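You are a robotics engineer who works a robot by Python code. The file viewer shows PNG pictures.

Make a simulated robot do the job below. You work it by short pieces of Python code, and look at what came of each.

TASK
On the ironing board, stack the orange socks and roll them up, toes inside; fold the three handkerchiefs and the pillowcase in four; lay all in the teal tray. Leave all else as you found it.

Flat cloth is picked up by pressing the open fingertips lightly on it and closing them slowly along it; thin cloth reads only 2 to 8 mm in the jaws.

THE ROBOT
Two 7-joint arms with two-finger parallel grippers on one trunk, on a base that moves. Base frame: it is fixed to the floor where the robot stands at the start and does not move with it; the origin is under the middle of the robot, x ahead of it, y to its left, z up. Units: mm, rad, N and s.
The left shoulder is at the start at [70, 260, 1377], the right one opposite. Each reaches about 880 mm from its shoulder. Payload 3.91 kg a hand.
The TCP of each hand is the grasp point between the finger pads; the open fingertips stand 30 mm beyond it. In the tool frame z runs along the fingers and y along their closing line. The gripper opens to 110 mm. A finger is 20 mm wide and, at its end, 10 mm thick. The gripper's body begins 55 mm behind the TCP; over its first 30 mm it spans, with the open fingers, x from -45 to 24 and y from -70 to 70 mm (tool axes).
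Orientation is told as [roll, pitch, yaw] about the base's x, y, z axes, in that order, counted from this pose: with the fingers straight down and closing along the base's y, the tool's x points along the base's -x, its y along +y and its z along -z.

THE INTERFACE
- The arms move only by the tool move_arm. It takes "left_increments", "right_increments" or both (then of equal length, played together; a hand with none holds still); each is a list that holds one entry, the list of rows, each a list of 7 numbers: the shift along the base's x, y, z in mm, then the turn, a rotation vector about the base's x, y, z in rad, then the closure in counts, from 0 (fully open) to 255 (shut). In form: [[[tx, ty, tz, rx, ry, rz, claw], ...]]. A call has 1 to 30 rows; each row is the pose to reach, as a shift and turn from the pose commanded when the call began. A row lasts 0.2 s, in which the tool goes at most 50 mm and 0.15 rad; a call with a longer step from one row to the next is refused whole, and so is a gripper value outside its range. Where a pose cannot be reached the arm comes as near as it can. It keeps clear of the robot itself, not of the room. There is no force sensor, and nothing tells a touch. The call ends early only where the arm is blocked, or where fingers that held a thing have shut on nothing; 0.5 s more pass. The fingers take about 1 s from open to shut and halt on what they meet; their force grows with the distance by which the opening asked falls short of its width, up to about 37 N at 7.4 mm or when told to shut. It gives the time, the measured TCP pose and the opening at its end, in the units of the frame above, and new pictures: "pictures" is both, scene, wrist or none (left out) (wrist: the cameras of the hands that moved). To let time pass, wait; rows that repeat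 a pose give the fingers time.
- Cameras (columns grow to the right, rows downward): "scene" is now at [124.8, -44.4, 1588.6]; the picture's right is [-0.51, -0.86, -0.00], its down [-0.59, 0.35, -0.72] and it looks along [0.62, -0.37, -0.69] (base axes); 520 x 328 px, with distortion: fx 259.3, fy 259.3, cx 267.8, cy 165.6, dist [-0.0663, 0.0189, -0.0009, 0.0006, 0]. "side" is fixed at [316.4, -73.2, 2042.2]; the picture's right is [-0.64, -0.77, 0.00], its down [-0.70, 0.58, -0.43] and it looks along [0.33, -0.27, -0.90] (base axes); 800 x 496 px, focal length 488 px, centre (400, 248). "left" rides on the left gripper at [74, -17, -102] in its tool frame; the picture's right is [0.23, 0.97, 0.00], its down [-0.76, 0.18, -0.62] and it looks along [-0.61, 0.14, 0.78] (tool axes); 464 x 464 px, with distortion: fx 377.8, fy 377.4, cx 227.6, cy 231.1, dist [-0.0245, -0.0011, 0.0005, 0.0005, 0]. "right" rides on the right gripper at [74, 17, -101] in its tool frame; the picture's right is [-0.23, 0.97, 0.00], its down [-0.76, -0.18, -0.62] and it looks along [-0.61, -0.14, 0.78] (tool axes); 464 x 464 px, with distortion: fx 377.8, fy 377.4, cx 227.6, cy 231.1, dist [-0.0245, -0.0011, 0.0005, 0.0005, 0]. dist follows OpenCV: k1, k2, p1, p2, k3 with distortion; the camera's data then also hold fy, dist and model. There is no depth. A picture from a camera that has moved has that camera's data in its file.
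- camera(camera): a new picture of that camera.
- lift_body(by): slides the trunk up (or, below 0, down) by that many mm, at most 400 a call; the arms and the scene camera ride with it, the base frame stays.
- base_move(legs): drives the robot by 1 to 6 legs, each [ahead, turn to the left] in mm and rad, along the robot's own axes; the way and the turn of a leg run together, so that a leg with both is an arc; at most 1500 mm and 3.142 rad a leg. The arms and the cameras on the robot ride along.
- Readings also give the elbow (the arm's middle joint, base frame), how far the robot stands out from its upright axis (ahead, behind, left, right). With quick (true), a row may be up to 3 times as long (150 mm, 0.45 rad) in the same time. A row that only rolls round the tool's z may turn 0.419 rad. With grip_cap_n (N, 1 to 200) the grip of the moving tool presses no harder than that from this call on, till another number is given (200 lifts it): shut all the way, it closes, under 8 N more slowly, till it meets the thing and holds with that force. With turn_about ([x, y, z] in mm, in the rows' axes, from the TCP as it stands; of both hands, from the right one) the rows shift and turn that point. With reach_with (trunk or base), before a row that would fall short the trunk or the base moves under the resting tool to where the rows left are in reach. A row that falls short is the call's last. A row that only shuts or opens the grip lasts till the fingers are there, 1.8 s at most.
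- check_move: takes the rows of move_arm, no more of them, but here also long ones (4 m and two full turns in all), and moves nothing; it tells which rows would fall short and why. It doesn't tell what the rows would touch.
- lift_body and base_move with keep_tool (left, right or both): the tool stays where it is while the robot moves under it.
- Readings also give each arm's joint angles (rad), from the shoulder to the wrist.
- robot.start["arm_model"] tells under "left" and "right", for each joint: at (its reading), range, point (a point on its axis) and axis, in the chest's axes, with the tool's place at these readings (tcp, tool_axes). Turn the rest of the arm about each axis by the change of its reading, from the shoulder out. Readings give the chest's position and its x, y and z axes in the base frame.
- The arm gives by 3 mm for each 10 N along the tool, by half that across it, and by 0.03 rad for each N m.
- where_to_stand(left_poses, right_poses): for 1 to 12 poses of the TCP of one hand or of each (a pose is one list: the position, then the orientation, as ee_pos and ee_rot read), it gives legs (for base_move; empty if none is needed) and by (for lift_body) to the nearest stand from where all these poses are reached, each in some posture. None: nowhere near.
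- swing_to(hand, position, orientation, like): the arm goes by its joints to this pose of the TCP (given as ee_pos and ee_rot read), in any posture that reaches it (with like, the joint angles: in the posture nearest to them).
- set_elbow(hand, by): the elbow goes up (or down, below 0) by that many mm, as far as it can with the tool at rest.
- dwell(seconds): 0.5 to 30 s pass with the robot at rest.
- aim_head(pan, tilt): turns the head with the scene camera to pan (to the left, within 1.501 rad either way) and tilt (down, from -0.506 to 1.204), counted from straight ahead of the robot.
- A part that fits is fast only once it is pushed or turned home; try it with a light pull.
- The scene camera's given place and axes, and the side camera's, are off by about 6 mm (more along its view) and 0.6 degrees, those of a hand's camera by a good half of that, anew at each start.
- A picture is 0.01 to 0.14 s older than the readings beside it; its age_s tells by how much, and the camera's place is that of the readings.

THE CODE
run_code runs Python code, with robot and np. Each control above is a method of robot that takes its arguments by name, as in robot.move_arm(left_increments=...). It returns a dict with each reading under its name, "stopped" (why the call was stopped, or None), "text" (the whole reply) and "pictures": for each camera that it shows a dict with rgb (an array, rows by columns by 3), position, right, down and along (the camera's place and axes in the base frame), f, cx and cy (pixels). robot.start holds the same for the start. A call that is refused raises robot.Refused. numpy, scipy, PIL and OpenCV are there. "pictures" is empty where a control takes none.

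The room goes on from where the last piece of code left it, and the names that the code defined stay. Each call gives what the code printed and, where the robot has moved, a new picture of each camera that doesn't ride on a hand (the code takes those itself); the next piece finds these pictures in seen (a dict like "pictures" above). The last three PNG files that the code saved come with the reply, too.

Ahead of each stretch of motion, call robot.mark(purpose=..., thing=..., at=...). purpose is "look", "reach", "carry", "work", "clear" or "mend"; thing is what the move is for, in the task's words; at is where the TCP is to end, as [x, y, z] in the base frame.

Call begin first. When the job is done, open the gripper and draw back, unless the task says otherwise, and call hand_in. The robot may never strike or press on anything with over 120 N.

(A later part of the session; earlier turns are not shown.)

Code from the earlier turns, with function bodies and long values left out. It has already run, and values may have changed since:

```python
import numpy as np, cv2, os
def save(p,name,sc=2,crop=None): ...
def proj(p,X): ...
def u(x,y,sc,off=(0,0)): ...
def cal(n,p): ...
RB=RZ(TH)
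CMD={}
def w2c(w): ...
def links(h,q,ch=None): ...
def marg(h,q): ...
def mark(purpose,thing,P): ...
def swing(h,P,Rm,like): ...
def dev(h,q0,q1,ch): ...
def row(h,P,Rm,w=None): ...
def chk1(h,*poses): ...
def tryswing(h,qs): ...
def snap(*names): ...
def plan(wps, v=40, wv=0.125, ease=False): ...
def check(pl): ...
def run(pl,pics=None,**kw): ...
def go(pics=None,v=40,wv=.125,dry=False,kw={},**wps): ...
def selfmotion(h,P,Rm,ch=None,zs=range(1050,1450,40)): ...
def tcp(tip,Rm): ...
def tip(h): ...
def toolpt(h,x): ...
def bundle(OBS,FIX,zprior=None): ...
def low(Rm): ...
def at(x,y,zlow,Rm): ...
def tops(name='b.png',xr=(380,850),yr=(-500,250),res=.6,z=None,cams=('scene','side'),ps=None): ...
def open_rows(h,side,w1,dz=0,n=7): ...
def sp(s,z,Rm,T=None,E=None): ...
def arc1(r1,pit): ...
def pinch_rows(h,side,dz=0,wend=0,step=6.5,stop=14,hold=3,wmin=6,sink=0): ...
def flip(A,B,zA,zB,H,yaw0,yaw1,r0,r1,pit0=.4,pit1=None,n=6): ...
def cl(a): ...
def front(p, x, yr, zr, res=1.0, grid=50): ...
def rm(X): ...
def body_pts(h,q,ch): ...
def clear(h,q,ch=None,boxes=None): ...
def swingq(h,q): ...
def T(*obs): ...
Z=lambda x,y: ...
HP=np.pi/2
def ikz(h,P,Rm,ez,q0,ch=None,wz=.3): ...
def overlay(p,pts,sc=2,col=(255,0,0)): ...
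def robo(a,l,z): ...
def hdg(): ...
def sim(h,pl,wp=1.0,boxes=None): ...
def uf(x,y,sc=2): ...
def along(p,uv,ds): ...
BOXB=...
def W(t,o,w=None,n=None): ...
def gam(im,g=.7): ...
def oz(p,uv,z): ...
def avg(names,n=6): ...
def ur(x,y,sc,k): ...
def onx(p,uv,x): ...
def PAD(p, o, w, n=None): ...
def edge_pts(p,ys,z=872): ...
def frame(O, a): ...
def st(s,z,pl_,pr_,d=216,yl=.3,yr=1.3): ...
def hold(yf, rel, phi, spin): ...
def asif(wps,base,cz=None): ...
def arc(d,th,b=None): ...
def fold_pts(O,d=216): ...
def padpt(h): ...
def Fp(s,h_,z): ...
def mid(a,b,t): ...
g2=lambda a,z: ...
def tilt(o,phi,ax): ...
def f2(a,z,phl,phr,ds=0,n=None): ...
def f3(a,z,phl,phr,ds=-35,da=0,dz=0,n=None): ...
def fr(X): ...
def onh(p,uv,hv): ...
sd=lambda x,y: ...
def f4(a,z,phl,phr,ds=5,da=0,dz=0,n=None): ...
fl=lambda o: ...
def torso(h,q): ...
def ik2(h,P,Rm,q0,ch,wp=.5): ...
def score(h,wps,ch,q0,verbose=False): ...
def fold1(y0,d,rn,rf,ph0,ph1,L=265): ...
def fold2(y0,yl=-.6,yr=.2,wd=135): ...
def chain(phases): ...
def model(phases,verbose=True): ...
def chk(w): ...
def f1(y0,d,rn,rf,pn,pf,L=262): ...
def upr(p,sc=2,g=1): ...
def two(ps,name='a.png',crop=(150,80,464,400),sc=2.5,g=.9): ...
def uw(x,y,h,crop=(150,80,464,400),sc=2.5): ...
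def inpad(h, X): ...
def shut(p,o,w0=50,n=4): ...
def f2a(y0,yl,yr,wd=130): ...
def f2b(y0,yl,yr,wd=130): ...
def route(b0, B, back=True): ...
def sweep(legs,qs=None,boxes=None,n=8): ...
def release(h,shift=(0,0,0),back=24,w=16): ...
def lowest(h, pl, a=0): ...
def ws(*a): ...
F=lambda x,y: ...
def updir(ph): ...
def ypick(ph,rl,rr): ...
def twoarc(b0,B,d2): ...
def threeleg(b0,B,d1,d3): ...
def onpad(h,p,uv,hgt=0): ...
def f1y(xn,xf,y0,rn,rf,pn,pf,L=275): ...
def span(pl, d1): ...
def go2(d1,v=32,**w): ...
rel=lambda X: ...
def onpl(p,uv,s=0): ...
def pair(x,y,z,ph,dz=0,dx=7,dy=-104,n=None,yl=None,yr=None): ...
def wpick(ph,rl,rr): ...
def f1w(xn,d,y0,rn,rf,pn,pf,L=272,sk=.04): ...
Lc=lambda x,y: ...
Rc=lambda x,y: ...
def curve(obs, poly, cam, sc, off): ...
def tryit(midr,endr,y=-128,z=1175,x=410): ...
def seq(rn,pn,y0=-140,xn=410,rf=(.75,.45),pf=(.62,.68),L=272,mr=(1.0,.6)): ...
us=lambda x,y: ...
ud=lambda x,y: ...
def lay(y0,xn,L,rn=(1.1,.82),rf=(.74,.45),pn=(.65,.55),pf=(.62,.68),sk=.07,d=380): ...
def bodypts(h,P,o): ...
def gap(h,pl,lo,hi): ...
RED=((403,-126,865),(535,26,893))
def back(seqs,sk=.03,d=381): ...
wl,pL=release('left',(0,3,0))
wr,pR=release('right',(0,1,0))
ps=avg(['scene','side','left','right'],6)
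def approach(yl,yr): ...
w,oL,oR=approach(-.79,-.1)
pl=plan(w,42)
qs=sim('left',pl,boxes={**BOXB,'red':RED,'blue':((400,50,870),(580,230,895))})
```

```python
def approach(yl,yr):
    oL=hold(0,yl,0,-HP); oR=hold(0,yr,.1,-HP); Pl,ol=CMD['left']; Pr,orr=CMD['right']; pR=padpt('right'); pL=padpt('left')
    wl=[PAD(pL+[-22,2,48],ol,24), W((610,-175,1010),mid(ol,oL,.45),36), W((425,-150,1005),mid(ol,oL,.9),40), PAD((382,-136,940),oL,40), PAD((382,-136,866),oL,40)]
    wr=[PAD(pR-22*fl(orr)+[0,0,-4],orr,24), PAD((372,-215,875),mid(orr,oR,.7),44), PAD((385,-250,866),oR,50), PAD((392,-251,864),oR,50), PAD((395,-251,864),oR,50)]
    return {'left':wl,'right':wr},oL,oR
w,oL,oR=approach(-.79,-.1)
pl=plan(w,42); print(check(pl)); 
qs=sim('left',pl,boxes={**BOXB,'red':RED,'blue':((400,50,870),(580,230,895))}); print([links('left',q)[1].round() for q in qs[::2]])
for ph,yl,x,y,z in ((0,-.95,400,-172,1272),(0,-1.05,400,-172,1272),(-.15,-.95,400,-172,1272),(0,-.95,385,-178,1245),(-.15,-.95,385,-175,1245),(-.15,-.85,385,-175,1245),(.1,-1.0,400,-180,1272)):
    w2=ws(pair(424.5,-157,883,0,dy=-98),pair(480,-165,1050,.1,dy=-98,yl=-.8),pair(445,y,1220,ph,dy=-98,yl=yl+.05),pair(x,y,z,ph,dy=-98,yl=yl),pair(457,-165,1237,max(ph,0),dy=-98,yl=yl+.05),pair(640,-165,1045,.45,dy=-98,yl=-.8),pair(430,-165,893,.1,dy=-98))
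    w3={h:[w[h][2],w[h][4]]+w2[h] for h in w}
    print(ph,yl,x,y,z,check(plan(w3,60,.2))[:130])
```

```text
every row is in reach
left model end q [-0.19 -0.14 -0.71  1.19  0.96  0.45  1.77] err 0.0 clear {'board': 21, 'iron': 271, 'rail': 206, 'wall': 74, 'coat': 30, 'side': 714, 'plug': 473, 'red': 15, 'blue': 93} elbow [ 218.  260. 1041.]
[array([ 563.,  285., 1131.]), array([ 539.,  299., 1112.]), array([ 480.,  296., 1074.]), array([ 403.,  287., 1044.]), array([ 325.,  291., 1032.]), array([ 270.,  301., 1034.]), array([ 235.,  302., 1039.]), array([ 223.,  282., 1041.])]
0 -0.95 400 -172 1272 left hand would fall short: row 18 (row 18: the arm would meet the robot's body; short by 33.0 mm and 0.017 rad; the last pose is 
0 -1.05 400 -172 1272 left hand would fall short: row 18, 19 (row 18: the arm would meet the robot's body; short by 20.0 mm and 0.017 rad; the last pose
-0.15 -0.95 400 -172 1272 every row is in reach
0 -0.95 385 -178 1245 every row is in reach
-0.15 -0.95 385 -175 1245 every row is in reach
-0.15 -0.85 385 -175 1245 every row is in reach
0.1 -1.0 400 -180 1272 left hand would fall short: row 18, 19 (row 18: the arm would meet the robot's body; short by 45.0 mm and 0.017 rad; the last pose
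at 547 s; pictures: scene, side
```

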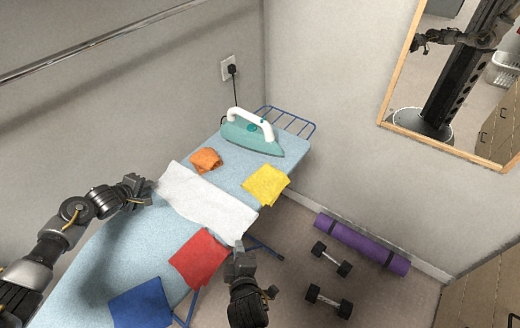

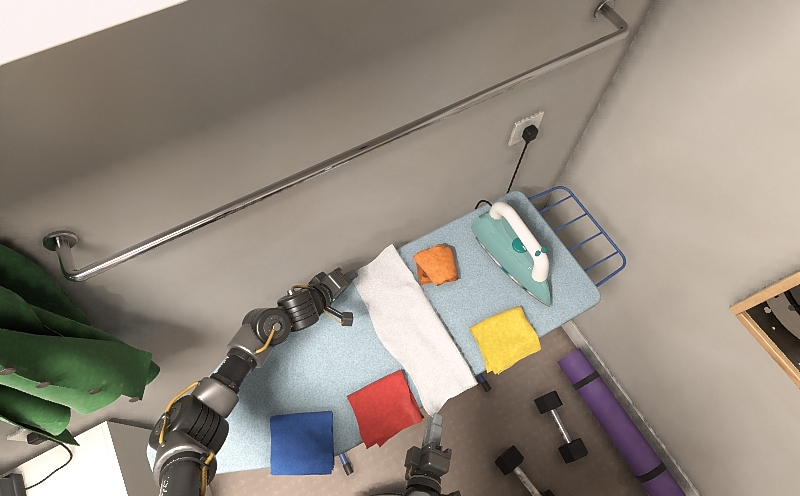

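```python
mark('reach','pillowcase',w['left'][-1][0])
go(v=42,**w)
ps=avg(['scene','side','left','right'],6)
tops('b.png',(340,560),(-340,-70),.35,ps=ps)
two(ps,'c.png',(0,0,464,464),1.6)
```

```text
left pos [ 360.5 -115.5  886.4] err [-0.4 -0.8  0.4] rot err [-0.002  0.001  0.004] w 40.0 q [-0.17 -0.13 -0.76  1.17  1.01  0.42  1.81] elbow [ 223.  257. 1040.]
right pos [ 367.1 -248.9  891.9] err [-0.7 -0.9  0. ] rot err [ 0.001  0.    -0.006] w 50.0 q [ 0.53  0.26 -1.62  1.09  0.61  0.18 -0.72] elbow [ -65. -229. 1088.]
t 551.1 stopped None chest z 1410.9
at 551 s; pictures: scene, side, b.png, c.png
```

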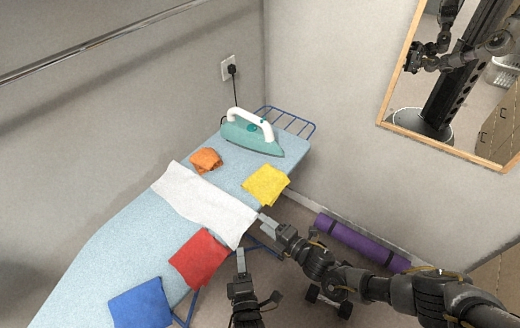

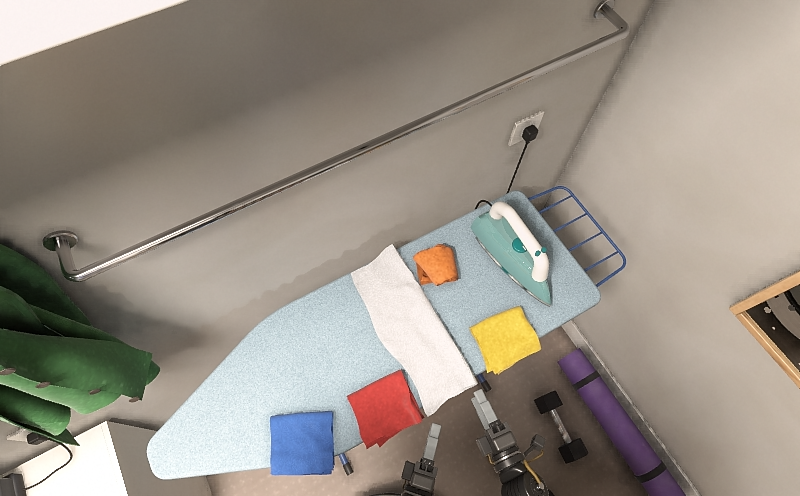

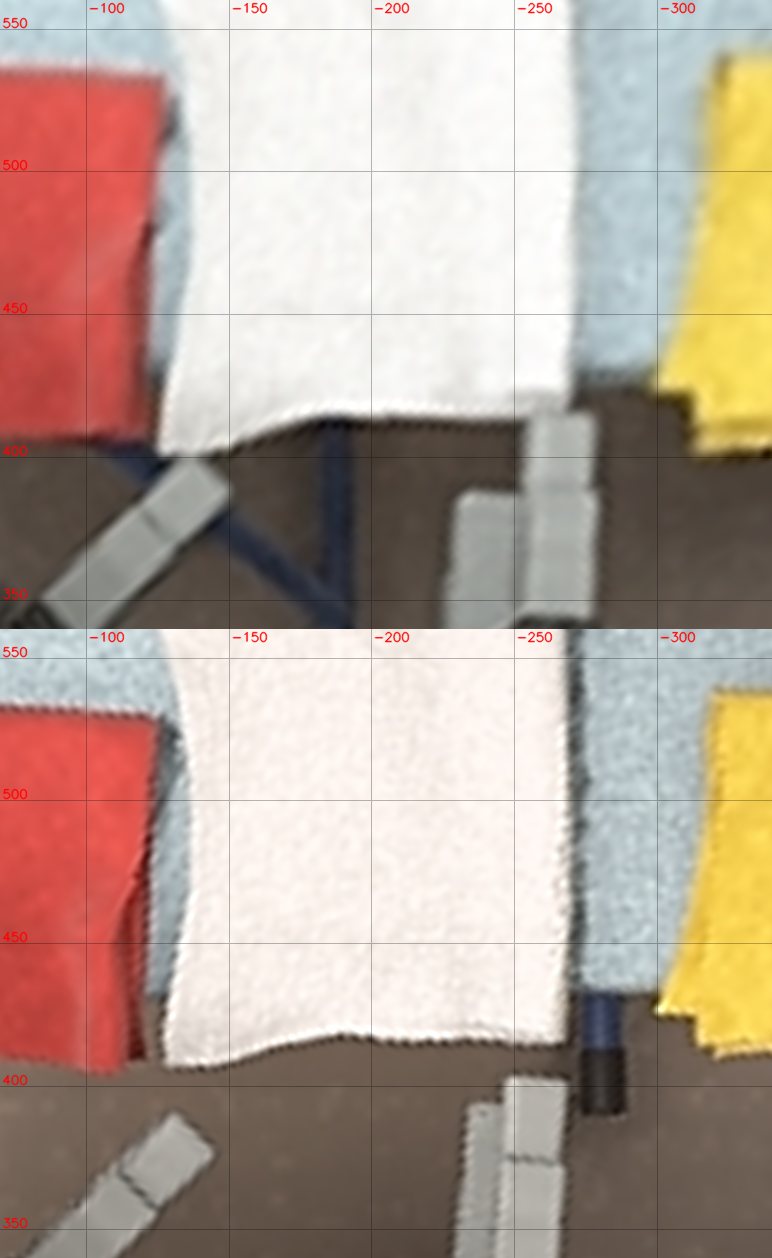

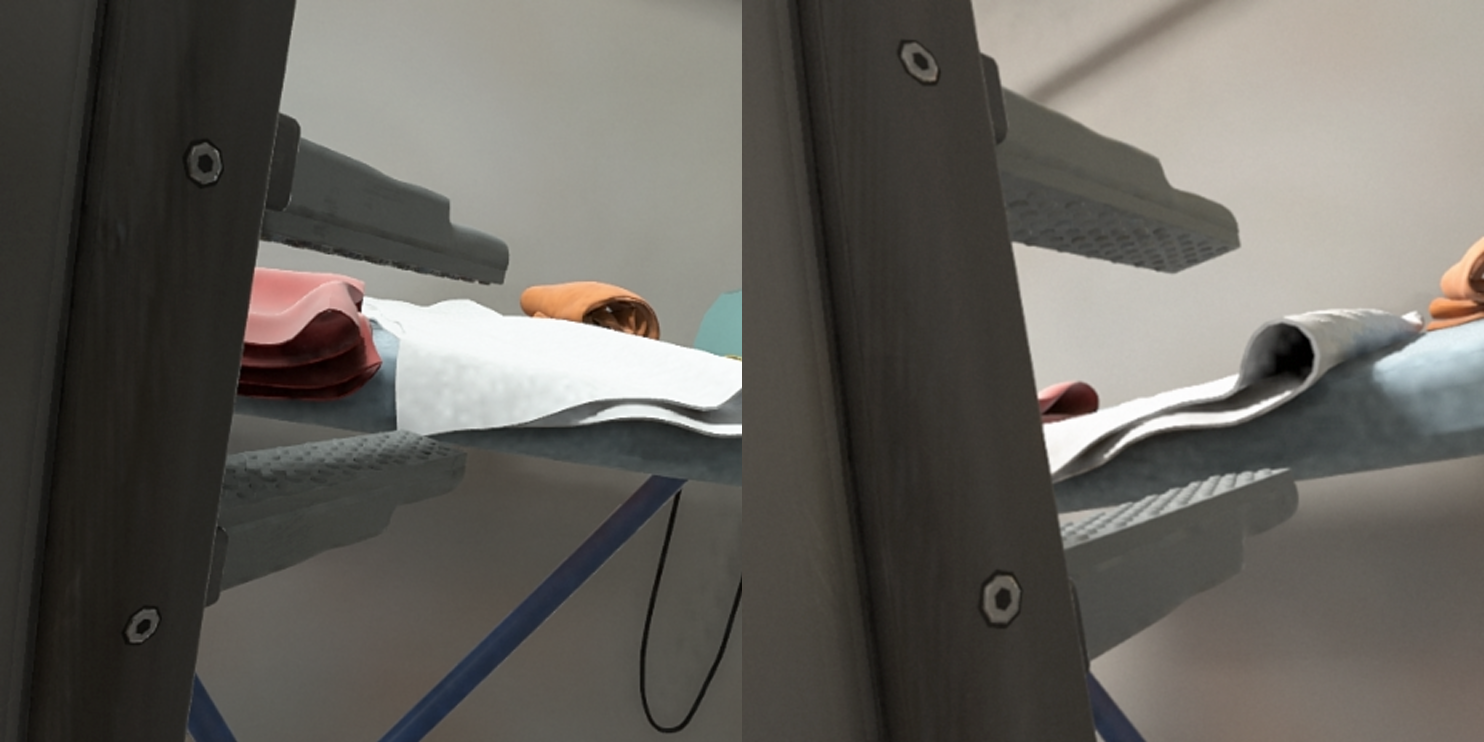

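```python
S=cal('scene',ps['scene']); D=cal('side',ps['side']); Lw=cal('left',ps['left']); Rw=cal('right',ps['right'])
cw=lambda x,y,h:uw(x,y,h,(0,0,464,464),1.6)
pj=lambda p,x,y,z=882:np.ravel(proj(p,RB@np.array([x,y,z],float)))[:2]
print('corner',T((Lw,cw(398,431,'left')),(D,pj(D,407,-127.5)),(S,pj(S,400,-125))))
print('corner2',T((Lw,cw(440,434,'left')),(D,pj(D,406,-143)),(S,pj(S,400,-142))))
for x in (405,410,415,420): print(x,[onx(Lw,cw(a,b,'left'),x).round() for a,b in ((398,431),(440,434),(520,427),(600,420),(600,402),(700,435))])
for x in (414,418,422): print(x,[onx(Rw,cw(a,b,'right'),x).round() for a,b in ((1318,360),(1285,318),(1280,400),(1200,425),(1200,405),(1100,462))])
print('red',T((Lw,cw(383,363,'left')),(D,pj(D,409,-120))),T((Lw,cw(345,398,'left')),(D,pj(D,408,-112))))
two(ps,'c.png',(130,140,464,340),3)
```

```text
corner (array([ 408.1, -130.7,  860.8]), [1.5, 1.2, 0.4])
corner2 (array([ 407.3, -145.8,  862.4]), [1.1, 0.5, 1.6])
405 [array([ 405., -132.,  862.]), array([ 405., -144.,  863.]), array([ 405., -168.,  869.]), array([ 405., -192.,  874.]), array([ 405., -190.,  880.]), array([ 405., -225.,  875.])]
410 [array([ 410., -133.,  860.]), array([ 410., -145.,  862.]), array([ 410., -170.,  867.]), array([ 410., -194.,  874.]), array([ 410., -193.,  879.]), array([ 410., -229.,  874.])]
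415 [array([ 415., -134.,  859.]), array([ 415., -147.,  860.]), array([ 415., -172.,  866.]), array([ 415., -197.,  873.]), array([ 415., -196.,  878.]), array([ 415., -232.,  873.])]
420 [array([ 420., -135.,  858.]), array([ 420., -148.,  859.]), array([ 420., -174.,  865.]), array([ 420., -200.,  872.]), array([ 420., -198.,  878.]), array([ 420., -236.,  872.])]
414 [array([ 414., -267.,  884.]), array([ 414., -262.,  896.]), array([ 414., -255.,  877.]), array([ 414., -232.,  874.]), array([ 414., -233.,  880.]), array([ 414., -197.,  869.])]
418 [array([ 418., -266.,  884.]), array([ 418., -260.,  896.]), array([ 418., -254.,  876.]), array([ 418., -230.,  874.]), array([ 418., -232.,  879.]), array([ 418., -194.,  869.])]
422 [array([ 422., -265.,  884.]), array([ 422., -259.,  897.]), array([ 422., -253.,  876.]), array([ 422., -228.,  874.]), array([ 422., -230.,  879.]), array([ 422., -191.,  868.])]
red (array([ 408.9, -122.2,  880. ]), [2.0, 2.0]) (array([ 408.9, -114.1,  868.1]), [0.9, 0.9])
at 551 s; pictures: none, as the robot has not moved
```

```python
oL=hold(0,-.76,0,-HP); oR=hold(0,-.1,.1,-HP)
wl=[PAD((389,-137,850),oL,56,2),PAD((423.5,-159.5,849),oL,56,3)]
wr=[PAD((402,-252,864),oR,50,2),PAD((430,-254,864),oR,50,3)]
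pl=plan({'left':wl,'right':wr}); print(check(pl),gap('left',pl,*RED))
mark('reach','pillowcase',wl[-1][0])
go(left=wl,right=wr)
ps=avg(['left','right'],3); two(ps,'c.png',(130,100,464,380),2.4)
```

```text
every row is in reach [47, 44, 37, 25, 10]
left pos [ 401.4 -139.7  877.3] err [-0.4 -0.9  0.3] rot err [0.001 0.001 0.   ] w 55.9 q [-0.03 -0.12 -0.83  1.01  1.12  0.32  1.96] elbow [ 258.  218. 1037.]
right pos [ 401.5 -251.3  892.1] err [-1.3 -0.3  0.2] rot err [ 0.001  0.    -0.004] w 50.0 q [ 0.55  0.17 -1.6   0.96  0.57  0.21 -0.7 ] elbow [ -29. -217. 1089.]
t 553.4 stopped None chest z 1411.0
at 553 s; pictures: scene, side, c.png
```

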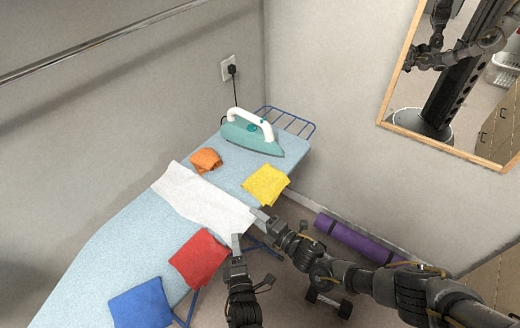

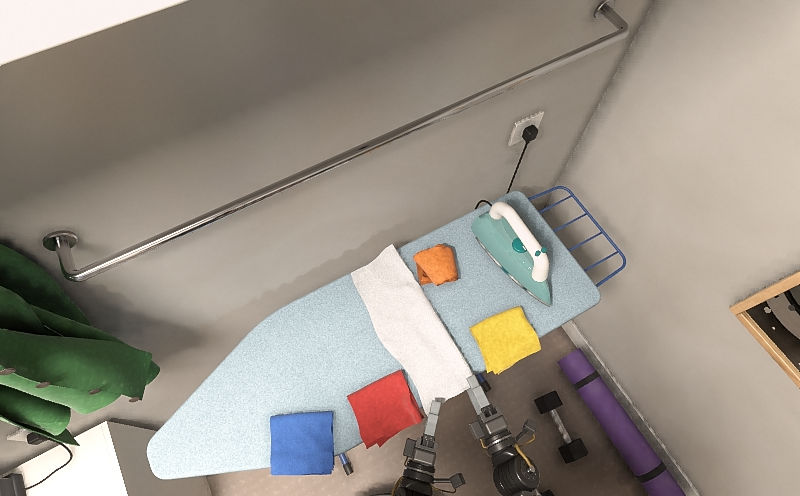

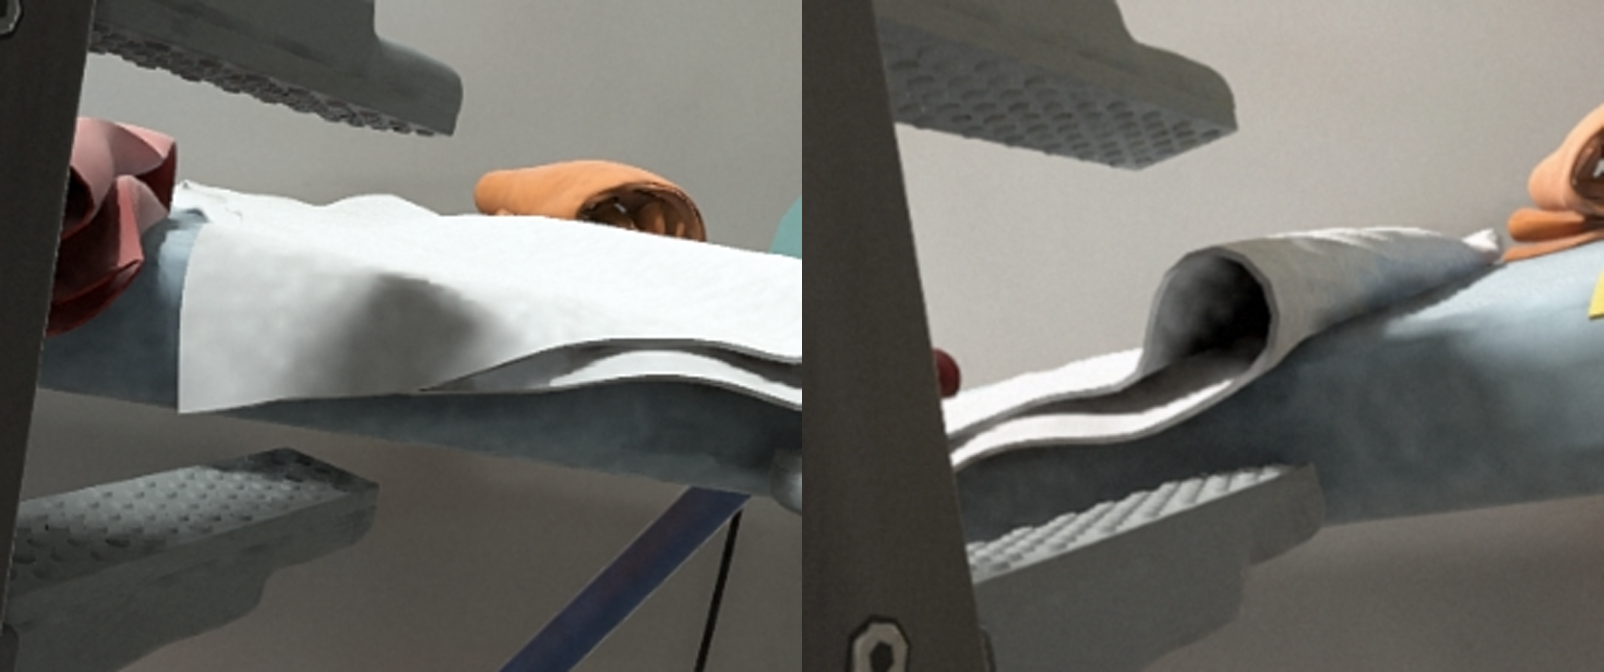

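```python
wl=shut((423,-159.5,881),oL,n=4); wr=shut((430,-254,881),oR,n=4)
mark('reach','pillowcase',wl[-1][0])
go(left=wl,right=wr)
ps=avg(['left','right','side'],3); two(ps,'c.png',(130,100,464,380),2.4)
tops('b.png',(340,560),(-340,-70),.3,cams=('side',),ps=ps)
```

```text
left pos [ 400.9 -139.2  882.1] err [-0.4 -0.4  0.1] rot err [0.003 0.003 0.   ] w 2.6 q [-0.04 -0.1  -0.84  1.05  1.11  0.31  1.94] elbow [ 259.  222. 1037.]
right pos [ 400.1 -251.8  884.8] err [-0.3 -0.8 -0.2] rot err [ 0.003 -0.    -0.004] w 2.6 q [ 0.54  0.15 -1.59  0.92  0.57  0.24 -0.69] elbow [ -27. -213. 1086.]
t 560.3 stopped None chest z 1411.0
at 560 s; pictures: scene, side, c.png, b.png
```

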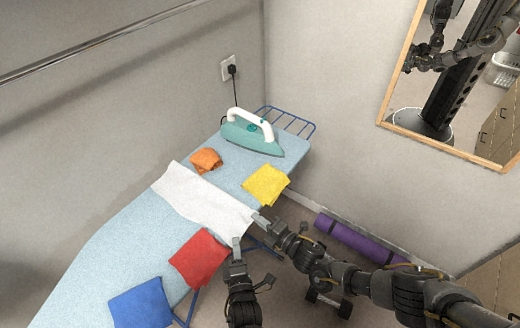

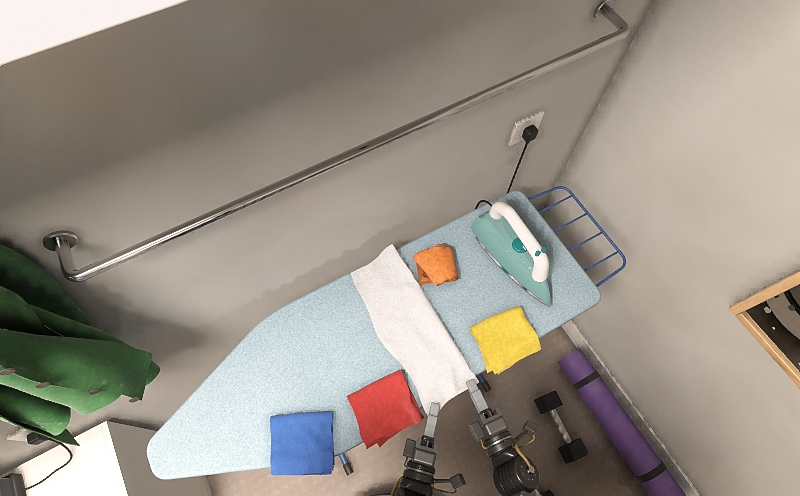

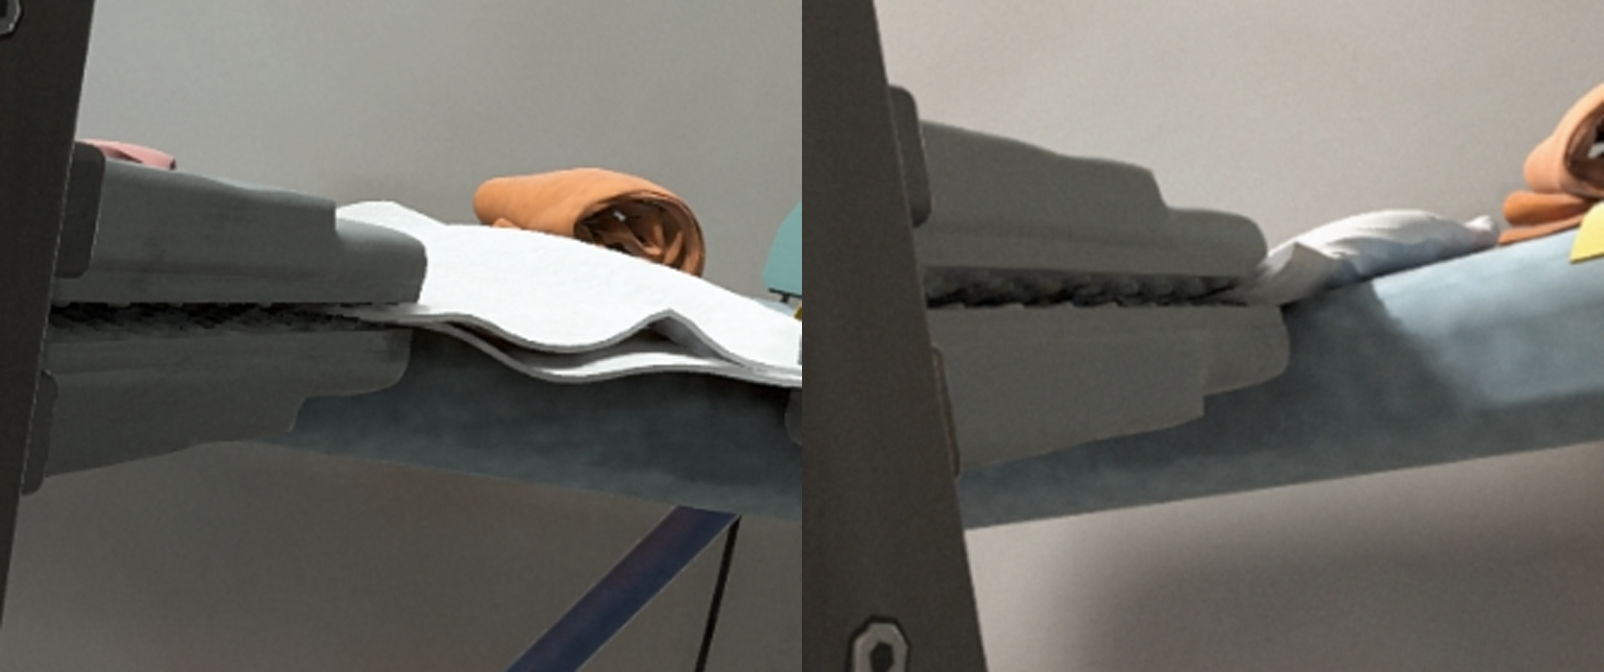

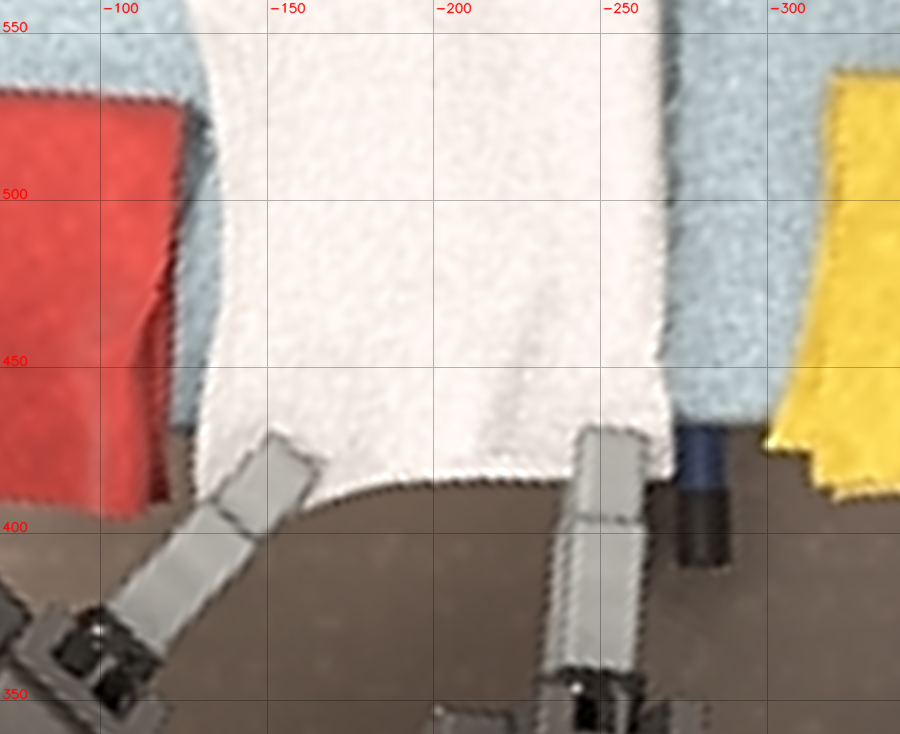

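```python
YL,YR=-.76,-.1
P2=lambda x,y,z,ph,**k:pair(x,y,z,ph,dy=-96,**k)
def pr(x,y,z,ph,yl=-.76,dz=0,n=None,yr=-.1,dy=-96):
    return W((x,y,z),hold(0,yl,ph,-HP),None,n),W((x+7,y+dy,z+dz),hold(0,yr,ph+.05,-HP),None,n)
w=ws(pr(424,-162,925,0),pr(440,-166,1005,.05),pr(470,-170,1115,0,yl=-.8),pr(445,-174,1225,-.1,yl=-.86),pr(392,-174,1270,-.17,yl=-.9))
pl=plan(w,36); t=check(pl); print(len(pl['left']),t,gap('left',pl,*RED),lowest('left',pl))
for h in pl: sim(h,pl,boxes=BOXB)
```

```text
15 left hand would fall short: row 15 (row 15: the arm would meet the robot's body; short by 15.0 mm and 0.017 rad; the last pose is in reach with the trunk moved by -550.0 mm; with reach_with the robot looks for a place from which the rows are in reach) [10, 9, 7, 15, 43, 70, 97, 124, 152, 178, 205, 231, 256, 279, 303] [None, None, None, None, None, None, 990, 1017, 1045, 1072, 1100, 1127, 1153, None, None]
left model end q [-0.01 -0.21 -0.96  2.41  1.07 -0.33  0.51] err 0.0 clear {'board': 0, 'iron': 291, 'rail': 339, 'wall': 389, 'coat': 282, 'side': 727, 'plug': 573} elbow [ 229.  191. 1046.]
right model end q [ 0.81  0.53 -1.25  2.09  0.27 -0.46 -0.76] err 0.0 clear {'board': -3, 'iron': 190, 'rail': 333, 'wall': 382, 'coat': 595, 'side': 511, 'plug': 494} elbow [-107. -339. 1182.]
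at 560 s; pictures: scene, side
```

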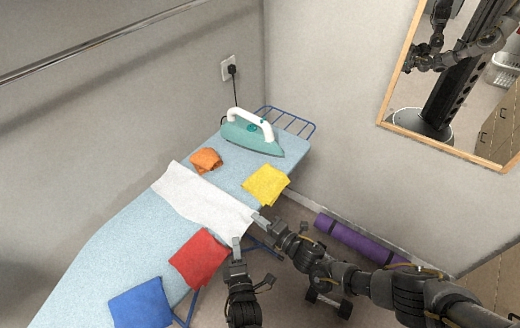

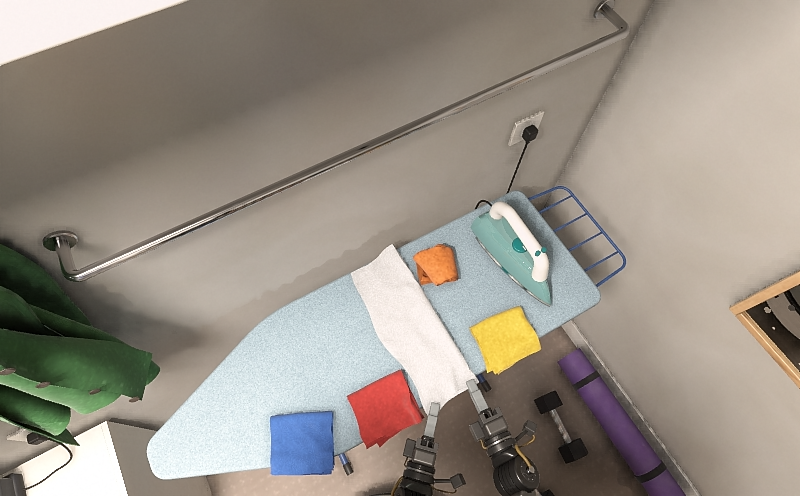

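```python
for x,y,z,ph,yl in ((396,-178,1266,-.2,-.9),(396,-178,1266,-.25,-.9),(396,-178,1266,-.2,-1.0),(400,-176,1262,-.2,-.95),(392,-180,1255,-.2,-.9)):
    w=ws(pr(424,-162,925,0),pr(455,-165,1005,.05),pr(545,-169,1135,.05,yl=-.78),pr(525,-175,1245,-.08,yl=-.84),pr(x,y,z,ph,yl=yl))
    pl=plan(w,36); t=check(pl); print(x,y,z,ph,yl,len(pl['left']),t[:120])
print(gap('left',pl,*RED),lowest('left',pl))
```

```text
396 -178 1266 -0.2 -0.9 18 every row is in reach
396 -178 1266 -0.25 -0.9 18 every row is in reach
396 -178 1266 -0.2 -1.0 18 every row is in reach
400 -176 1262 -0.2 -0.95 18 every row is in reach
392 -180 1255 -0.2 -0.9 18 every row is in reach
[10, 9, 5, 15, 43, 69, 95, 121, 147, 173, 204, 237, 263, 274, 276, 276, 279, 286] [None, None, None, None, 1076, 962, 988, 1014, 1040, 1066, 1097, 1130, 1156, 1167, 1171, 1177, 1181, None]
at 560 s; pictures: scene, side
```

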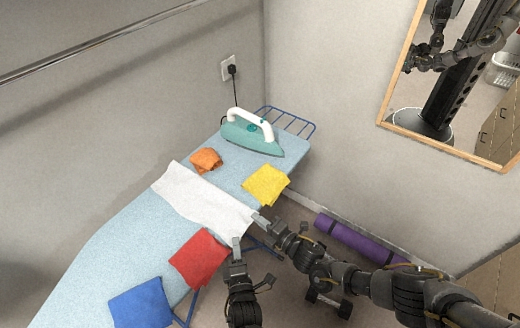

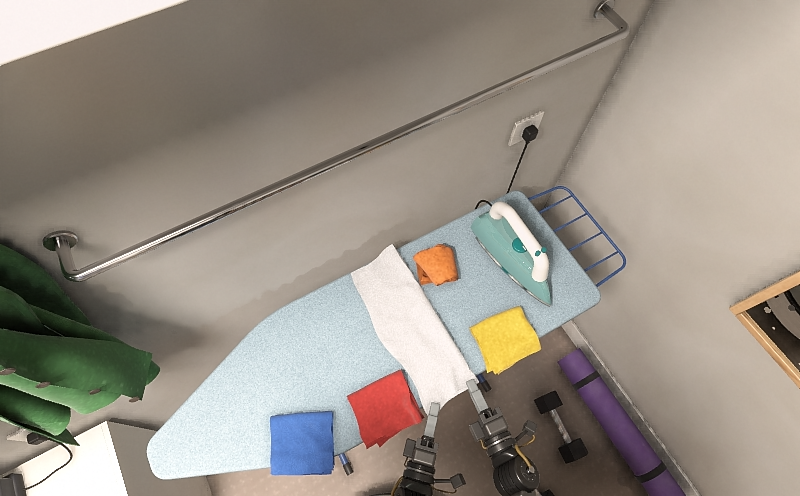

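```python
w=ws(pr(423,-163,950,0),pr(465,-166,1025,.05),pr(545,-170,1140,.05,yl=-.78),pr(520,-176,1250,-.08,yl=-.84),pr(396,-178,1266,-.2,yl=-.9))
pl=plan(w,34); print(gap('left',pl,*RED)[:6],lowest('left',pl)[:7])
mark('work','pillowcase',w['left'][-1][0])
go(v=34,**w)
ps=avg(['scene','side'],6)
save(ps['scene'],'a.png',5,(150,100,370,328))
save(ps['side'],'b.png',5,(370,300,560,496))
```

```text
[10, 10, 10, 12, 38, 63] [None, None, None, None, None, 956, 980]
left pos [ 375.7 -155.  1262.5] err [-2.1 -0.5  0.2] rot err [-0.002  0.007  0.005] w 2.6 q [ 0.1  -0.13 -1.07  2.38  1.23 -0.3   0.54] elbow [ 274.  178. 1043.]
right pos [ 371.5 -271.9 1262.3] err [-2.  -0.9  0.8] rot err [-0.003  0.003  0.   ] w 2.6 q [ 0.92  0.55 -1.45  2.06  0.46 -0.42 -0.74] elbow [-101. -359. 1210.]
t 565.3 stopped None chest z 1410.9
at 568 s; pictures: scene, side, a.png, b.png
```

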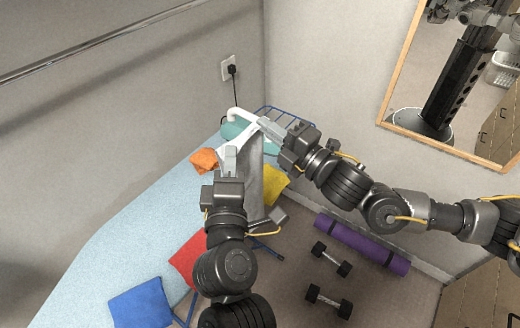

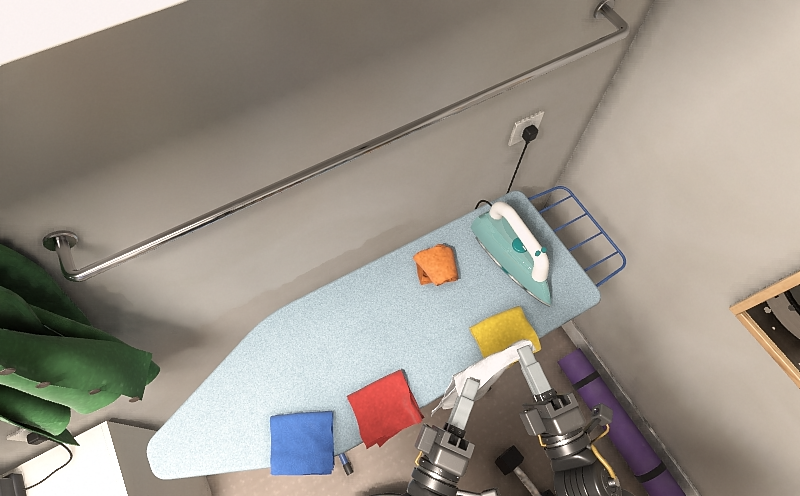

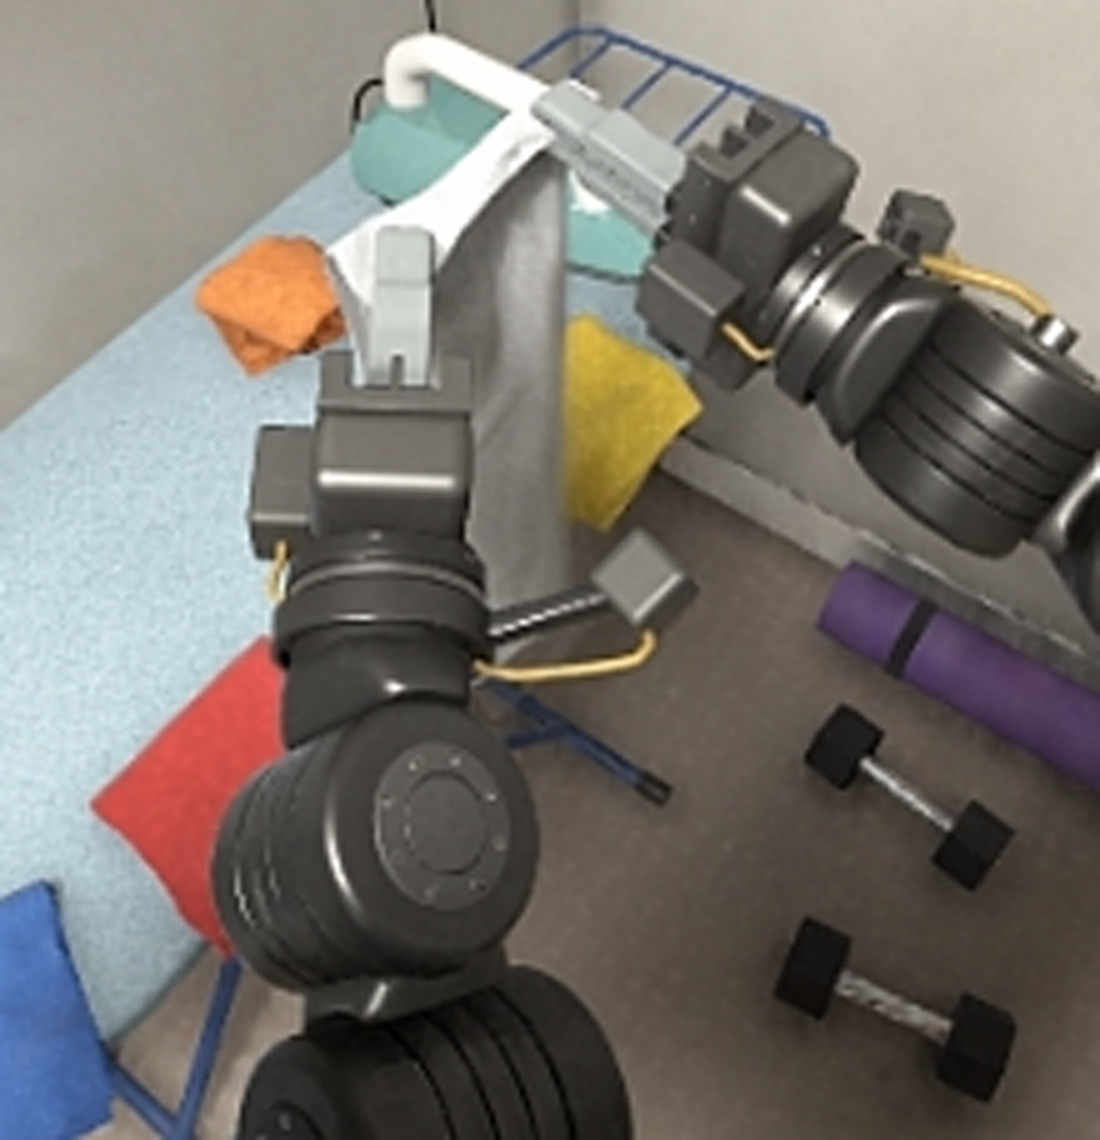

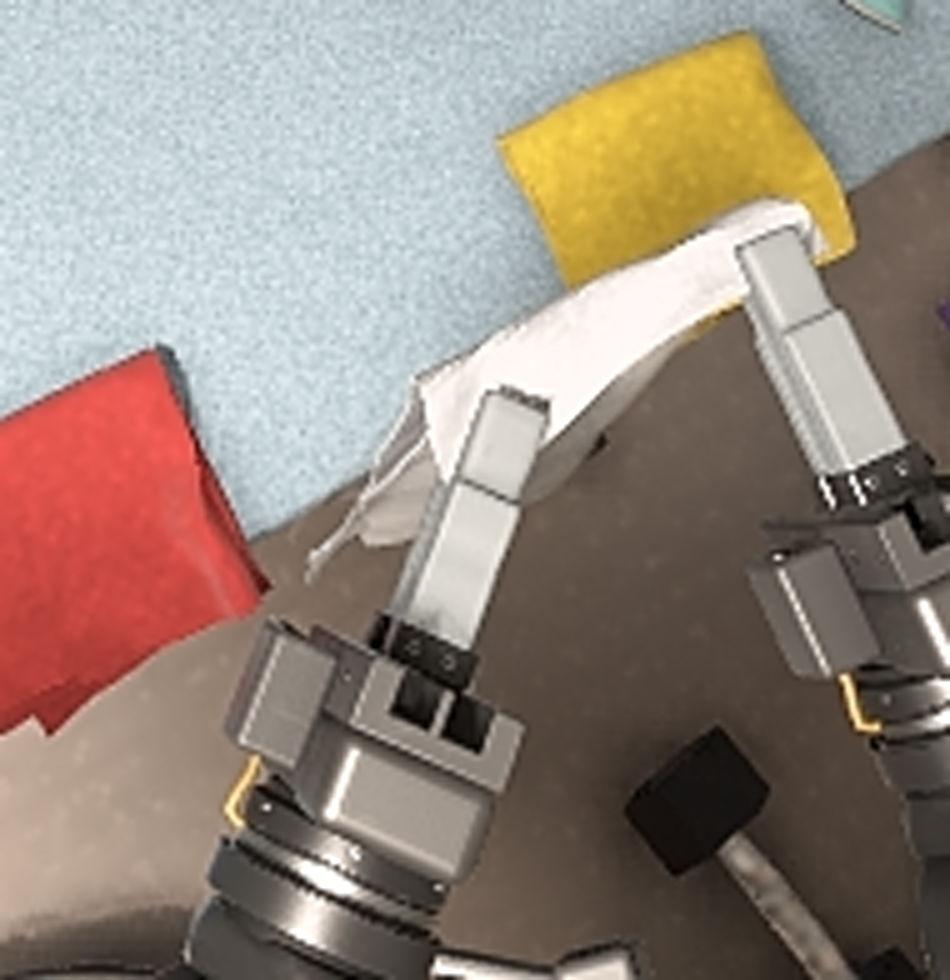

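```python
S=cal('scene',ps['scene']); D=cal('side',ps['side'])
us=lambda x,y:u(x,y,5,(150,100)); ud=lambda x,y:u(x,y,5,(370,300))
for z in (875,890,905):
    print(z,'side',[oz(D,ud(*p),z).round() for p in ((308,583),(355,538),(405,545),(522,508),(590,455))],'scene',[oz(S,us(*p),z).round() for p in ((572,630),(495,665))])
print(T((D,ud(590,455)),(S,us(572,630))))
p2=avg(['left','right'],3); two(p2,'c.png',(0,0,464,464),1.6)
save(ps['side'],'b.png',9,(415,360,505,430))
save(ps['scene'],'a.png',8,(390,0,520,140))
```

```text
875 side [array([ 404., -137.,  875.]), array([ 411., -166.,  875.]), array([ 397., -184.,  875.]), array([ 386., -240.,  875.]), array([ 391., -280.,  875.])] scene [array([ 380., -246.,  875.]), array([ 404., -199.,  875.])]
890 side [array([ 403., -135.,  890.]), array([ 410., -164.,  890.]), array([ 396., -182.,  890.]), array([ 385., -237.,  890.]), array([ 390., -277.,  890.])] scene [array([ 375., -240.,  890.]), array([ 399., -194.,  890.])]
905 side [array([ 402., -134.,  905.]), array([ 408., -162.,  905.]), array([ 395., -180.,  905.]), array([ 384., -234.,  905.]), array([ 389., -273.,  905.])] scene [array([ 370., -234.,  905.]), array([ 393., -189.,  905.])]
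(array([ 401. , -289.2,  796.2]), [11.1, 11.1])
at 568 s; pictures: c.png, b.png, a.png
```

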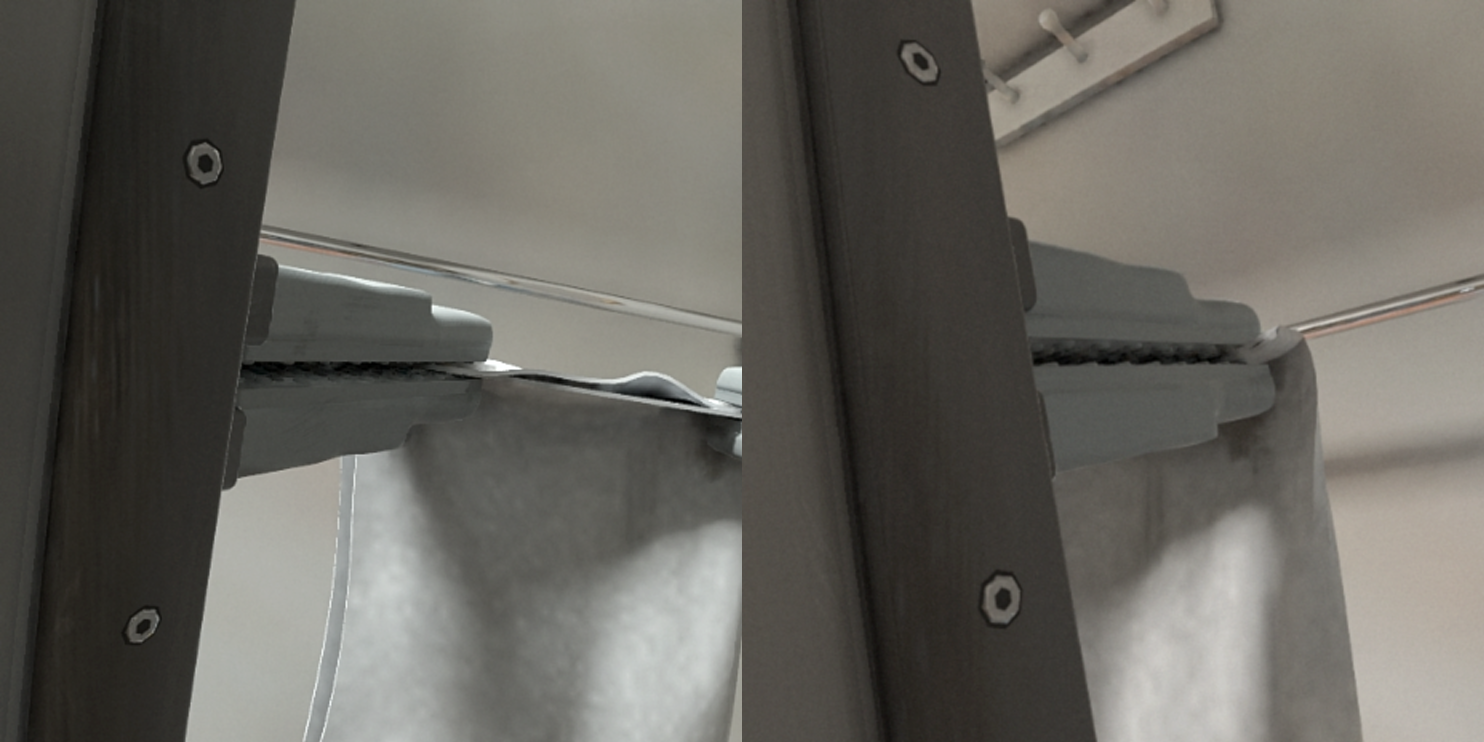

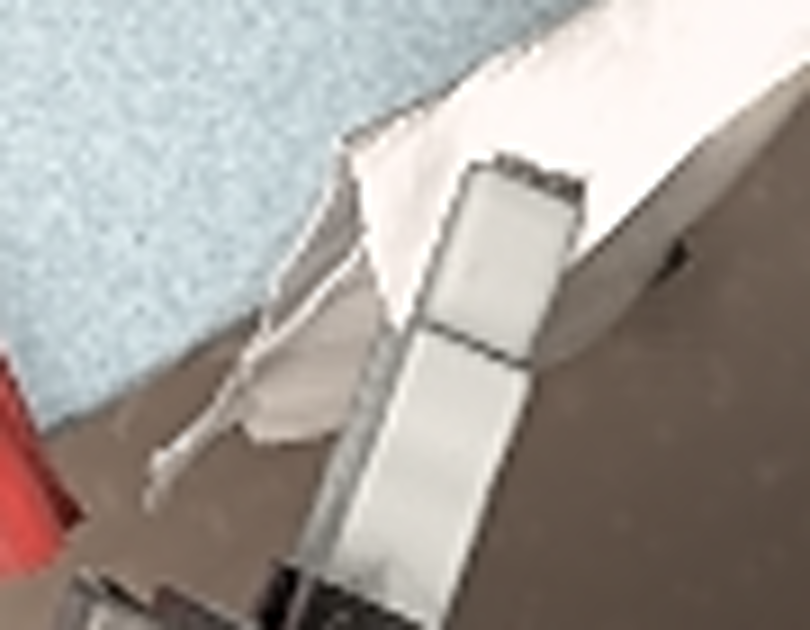

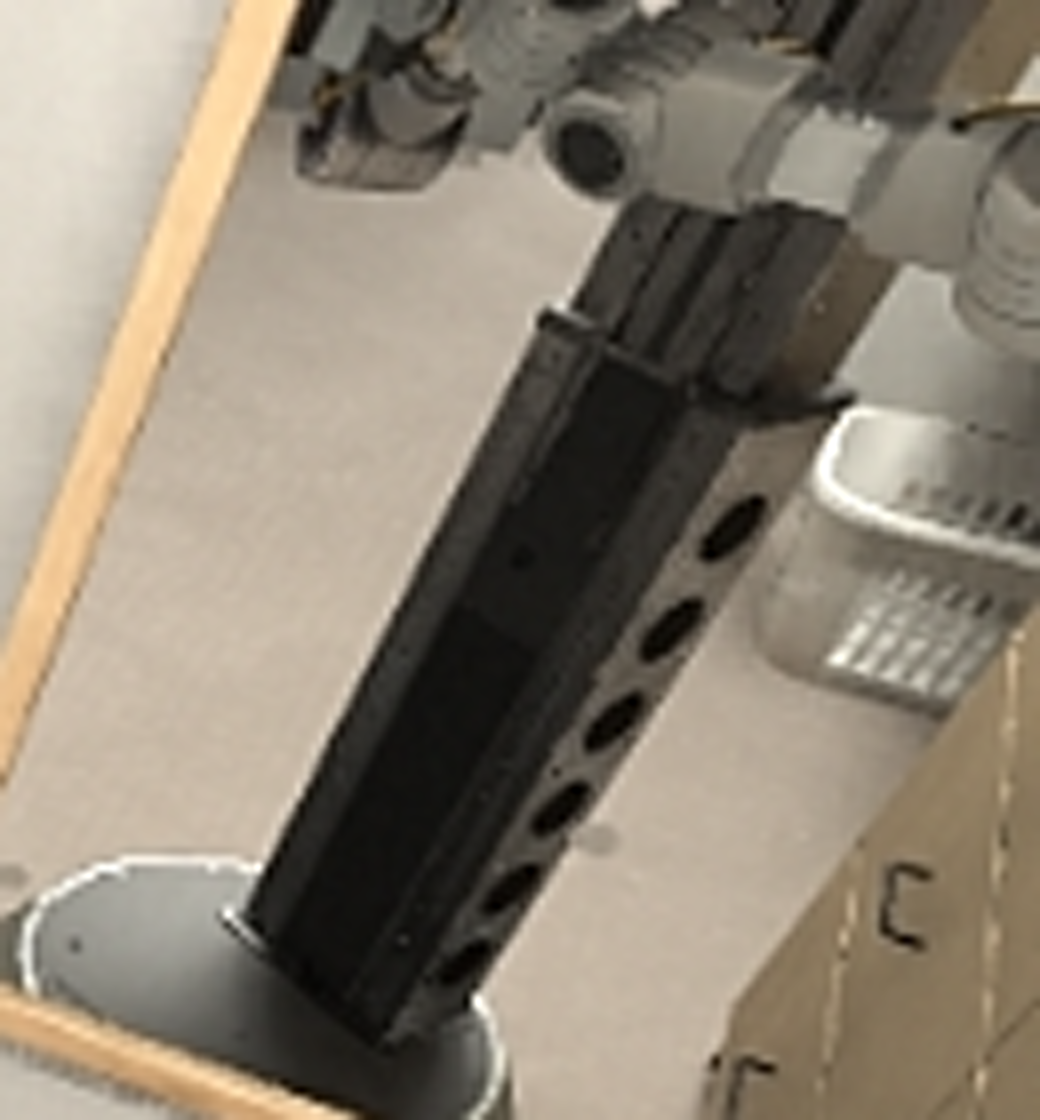

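```python
w=ws(pr(404,-182,1239,-.14,yl=-.88,dz=5,n=2),pr(464,-182,1236,0,yl=-.84,dz=5,n=3),pr(497,-182,1211,.1,yl=-.8,dz=5,n=2),pr(545,-182,1163,.2,yl=-.78,dz=5,n=3))
mark('work','pillowcase',w['left'][-1][0])
go(v=30,**w)
ps=avg(['scene','side'],6)
tops('b.png',(340,660),(-340,-70),.4,ps=ps)
save(ps['scene'],'a.png',6,(170,130,330,290))
```

```text
left pos [ 523.3 -162.1 1167.1] err [-0.8 -1.2 -0.1] rot err [0.001 0.001 0.005] w 2.6 q [ 0.14  0.04 -0.67  2.18  1.09 -0.65  1.17] elbow [ 349.  198. 1039.]
right pos [ 522.2 -275.9 1175.4] err [-0.9 -0.8  0. ] rot err [-0.003  0.001  0.002] w 2.6 q [ 1.12  0.21 -1.5   1.53 -0.   -0.51 -0.4 ] elbow [  41. -342. 1249.]
t 571.6 stopped None chest z 1410.4
at 572 s; pictures: scene, side, b.png, a.png
```

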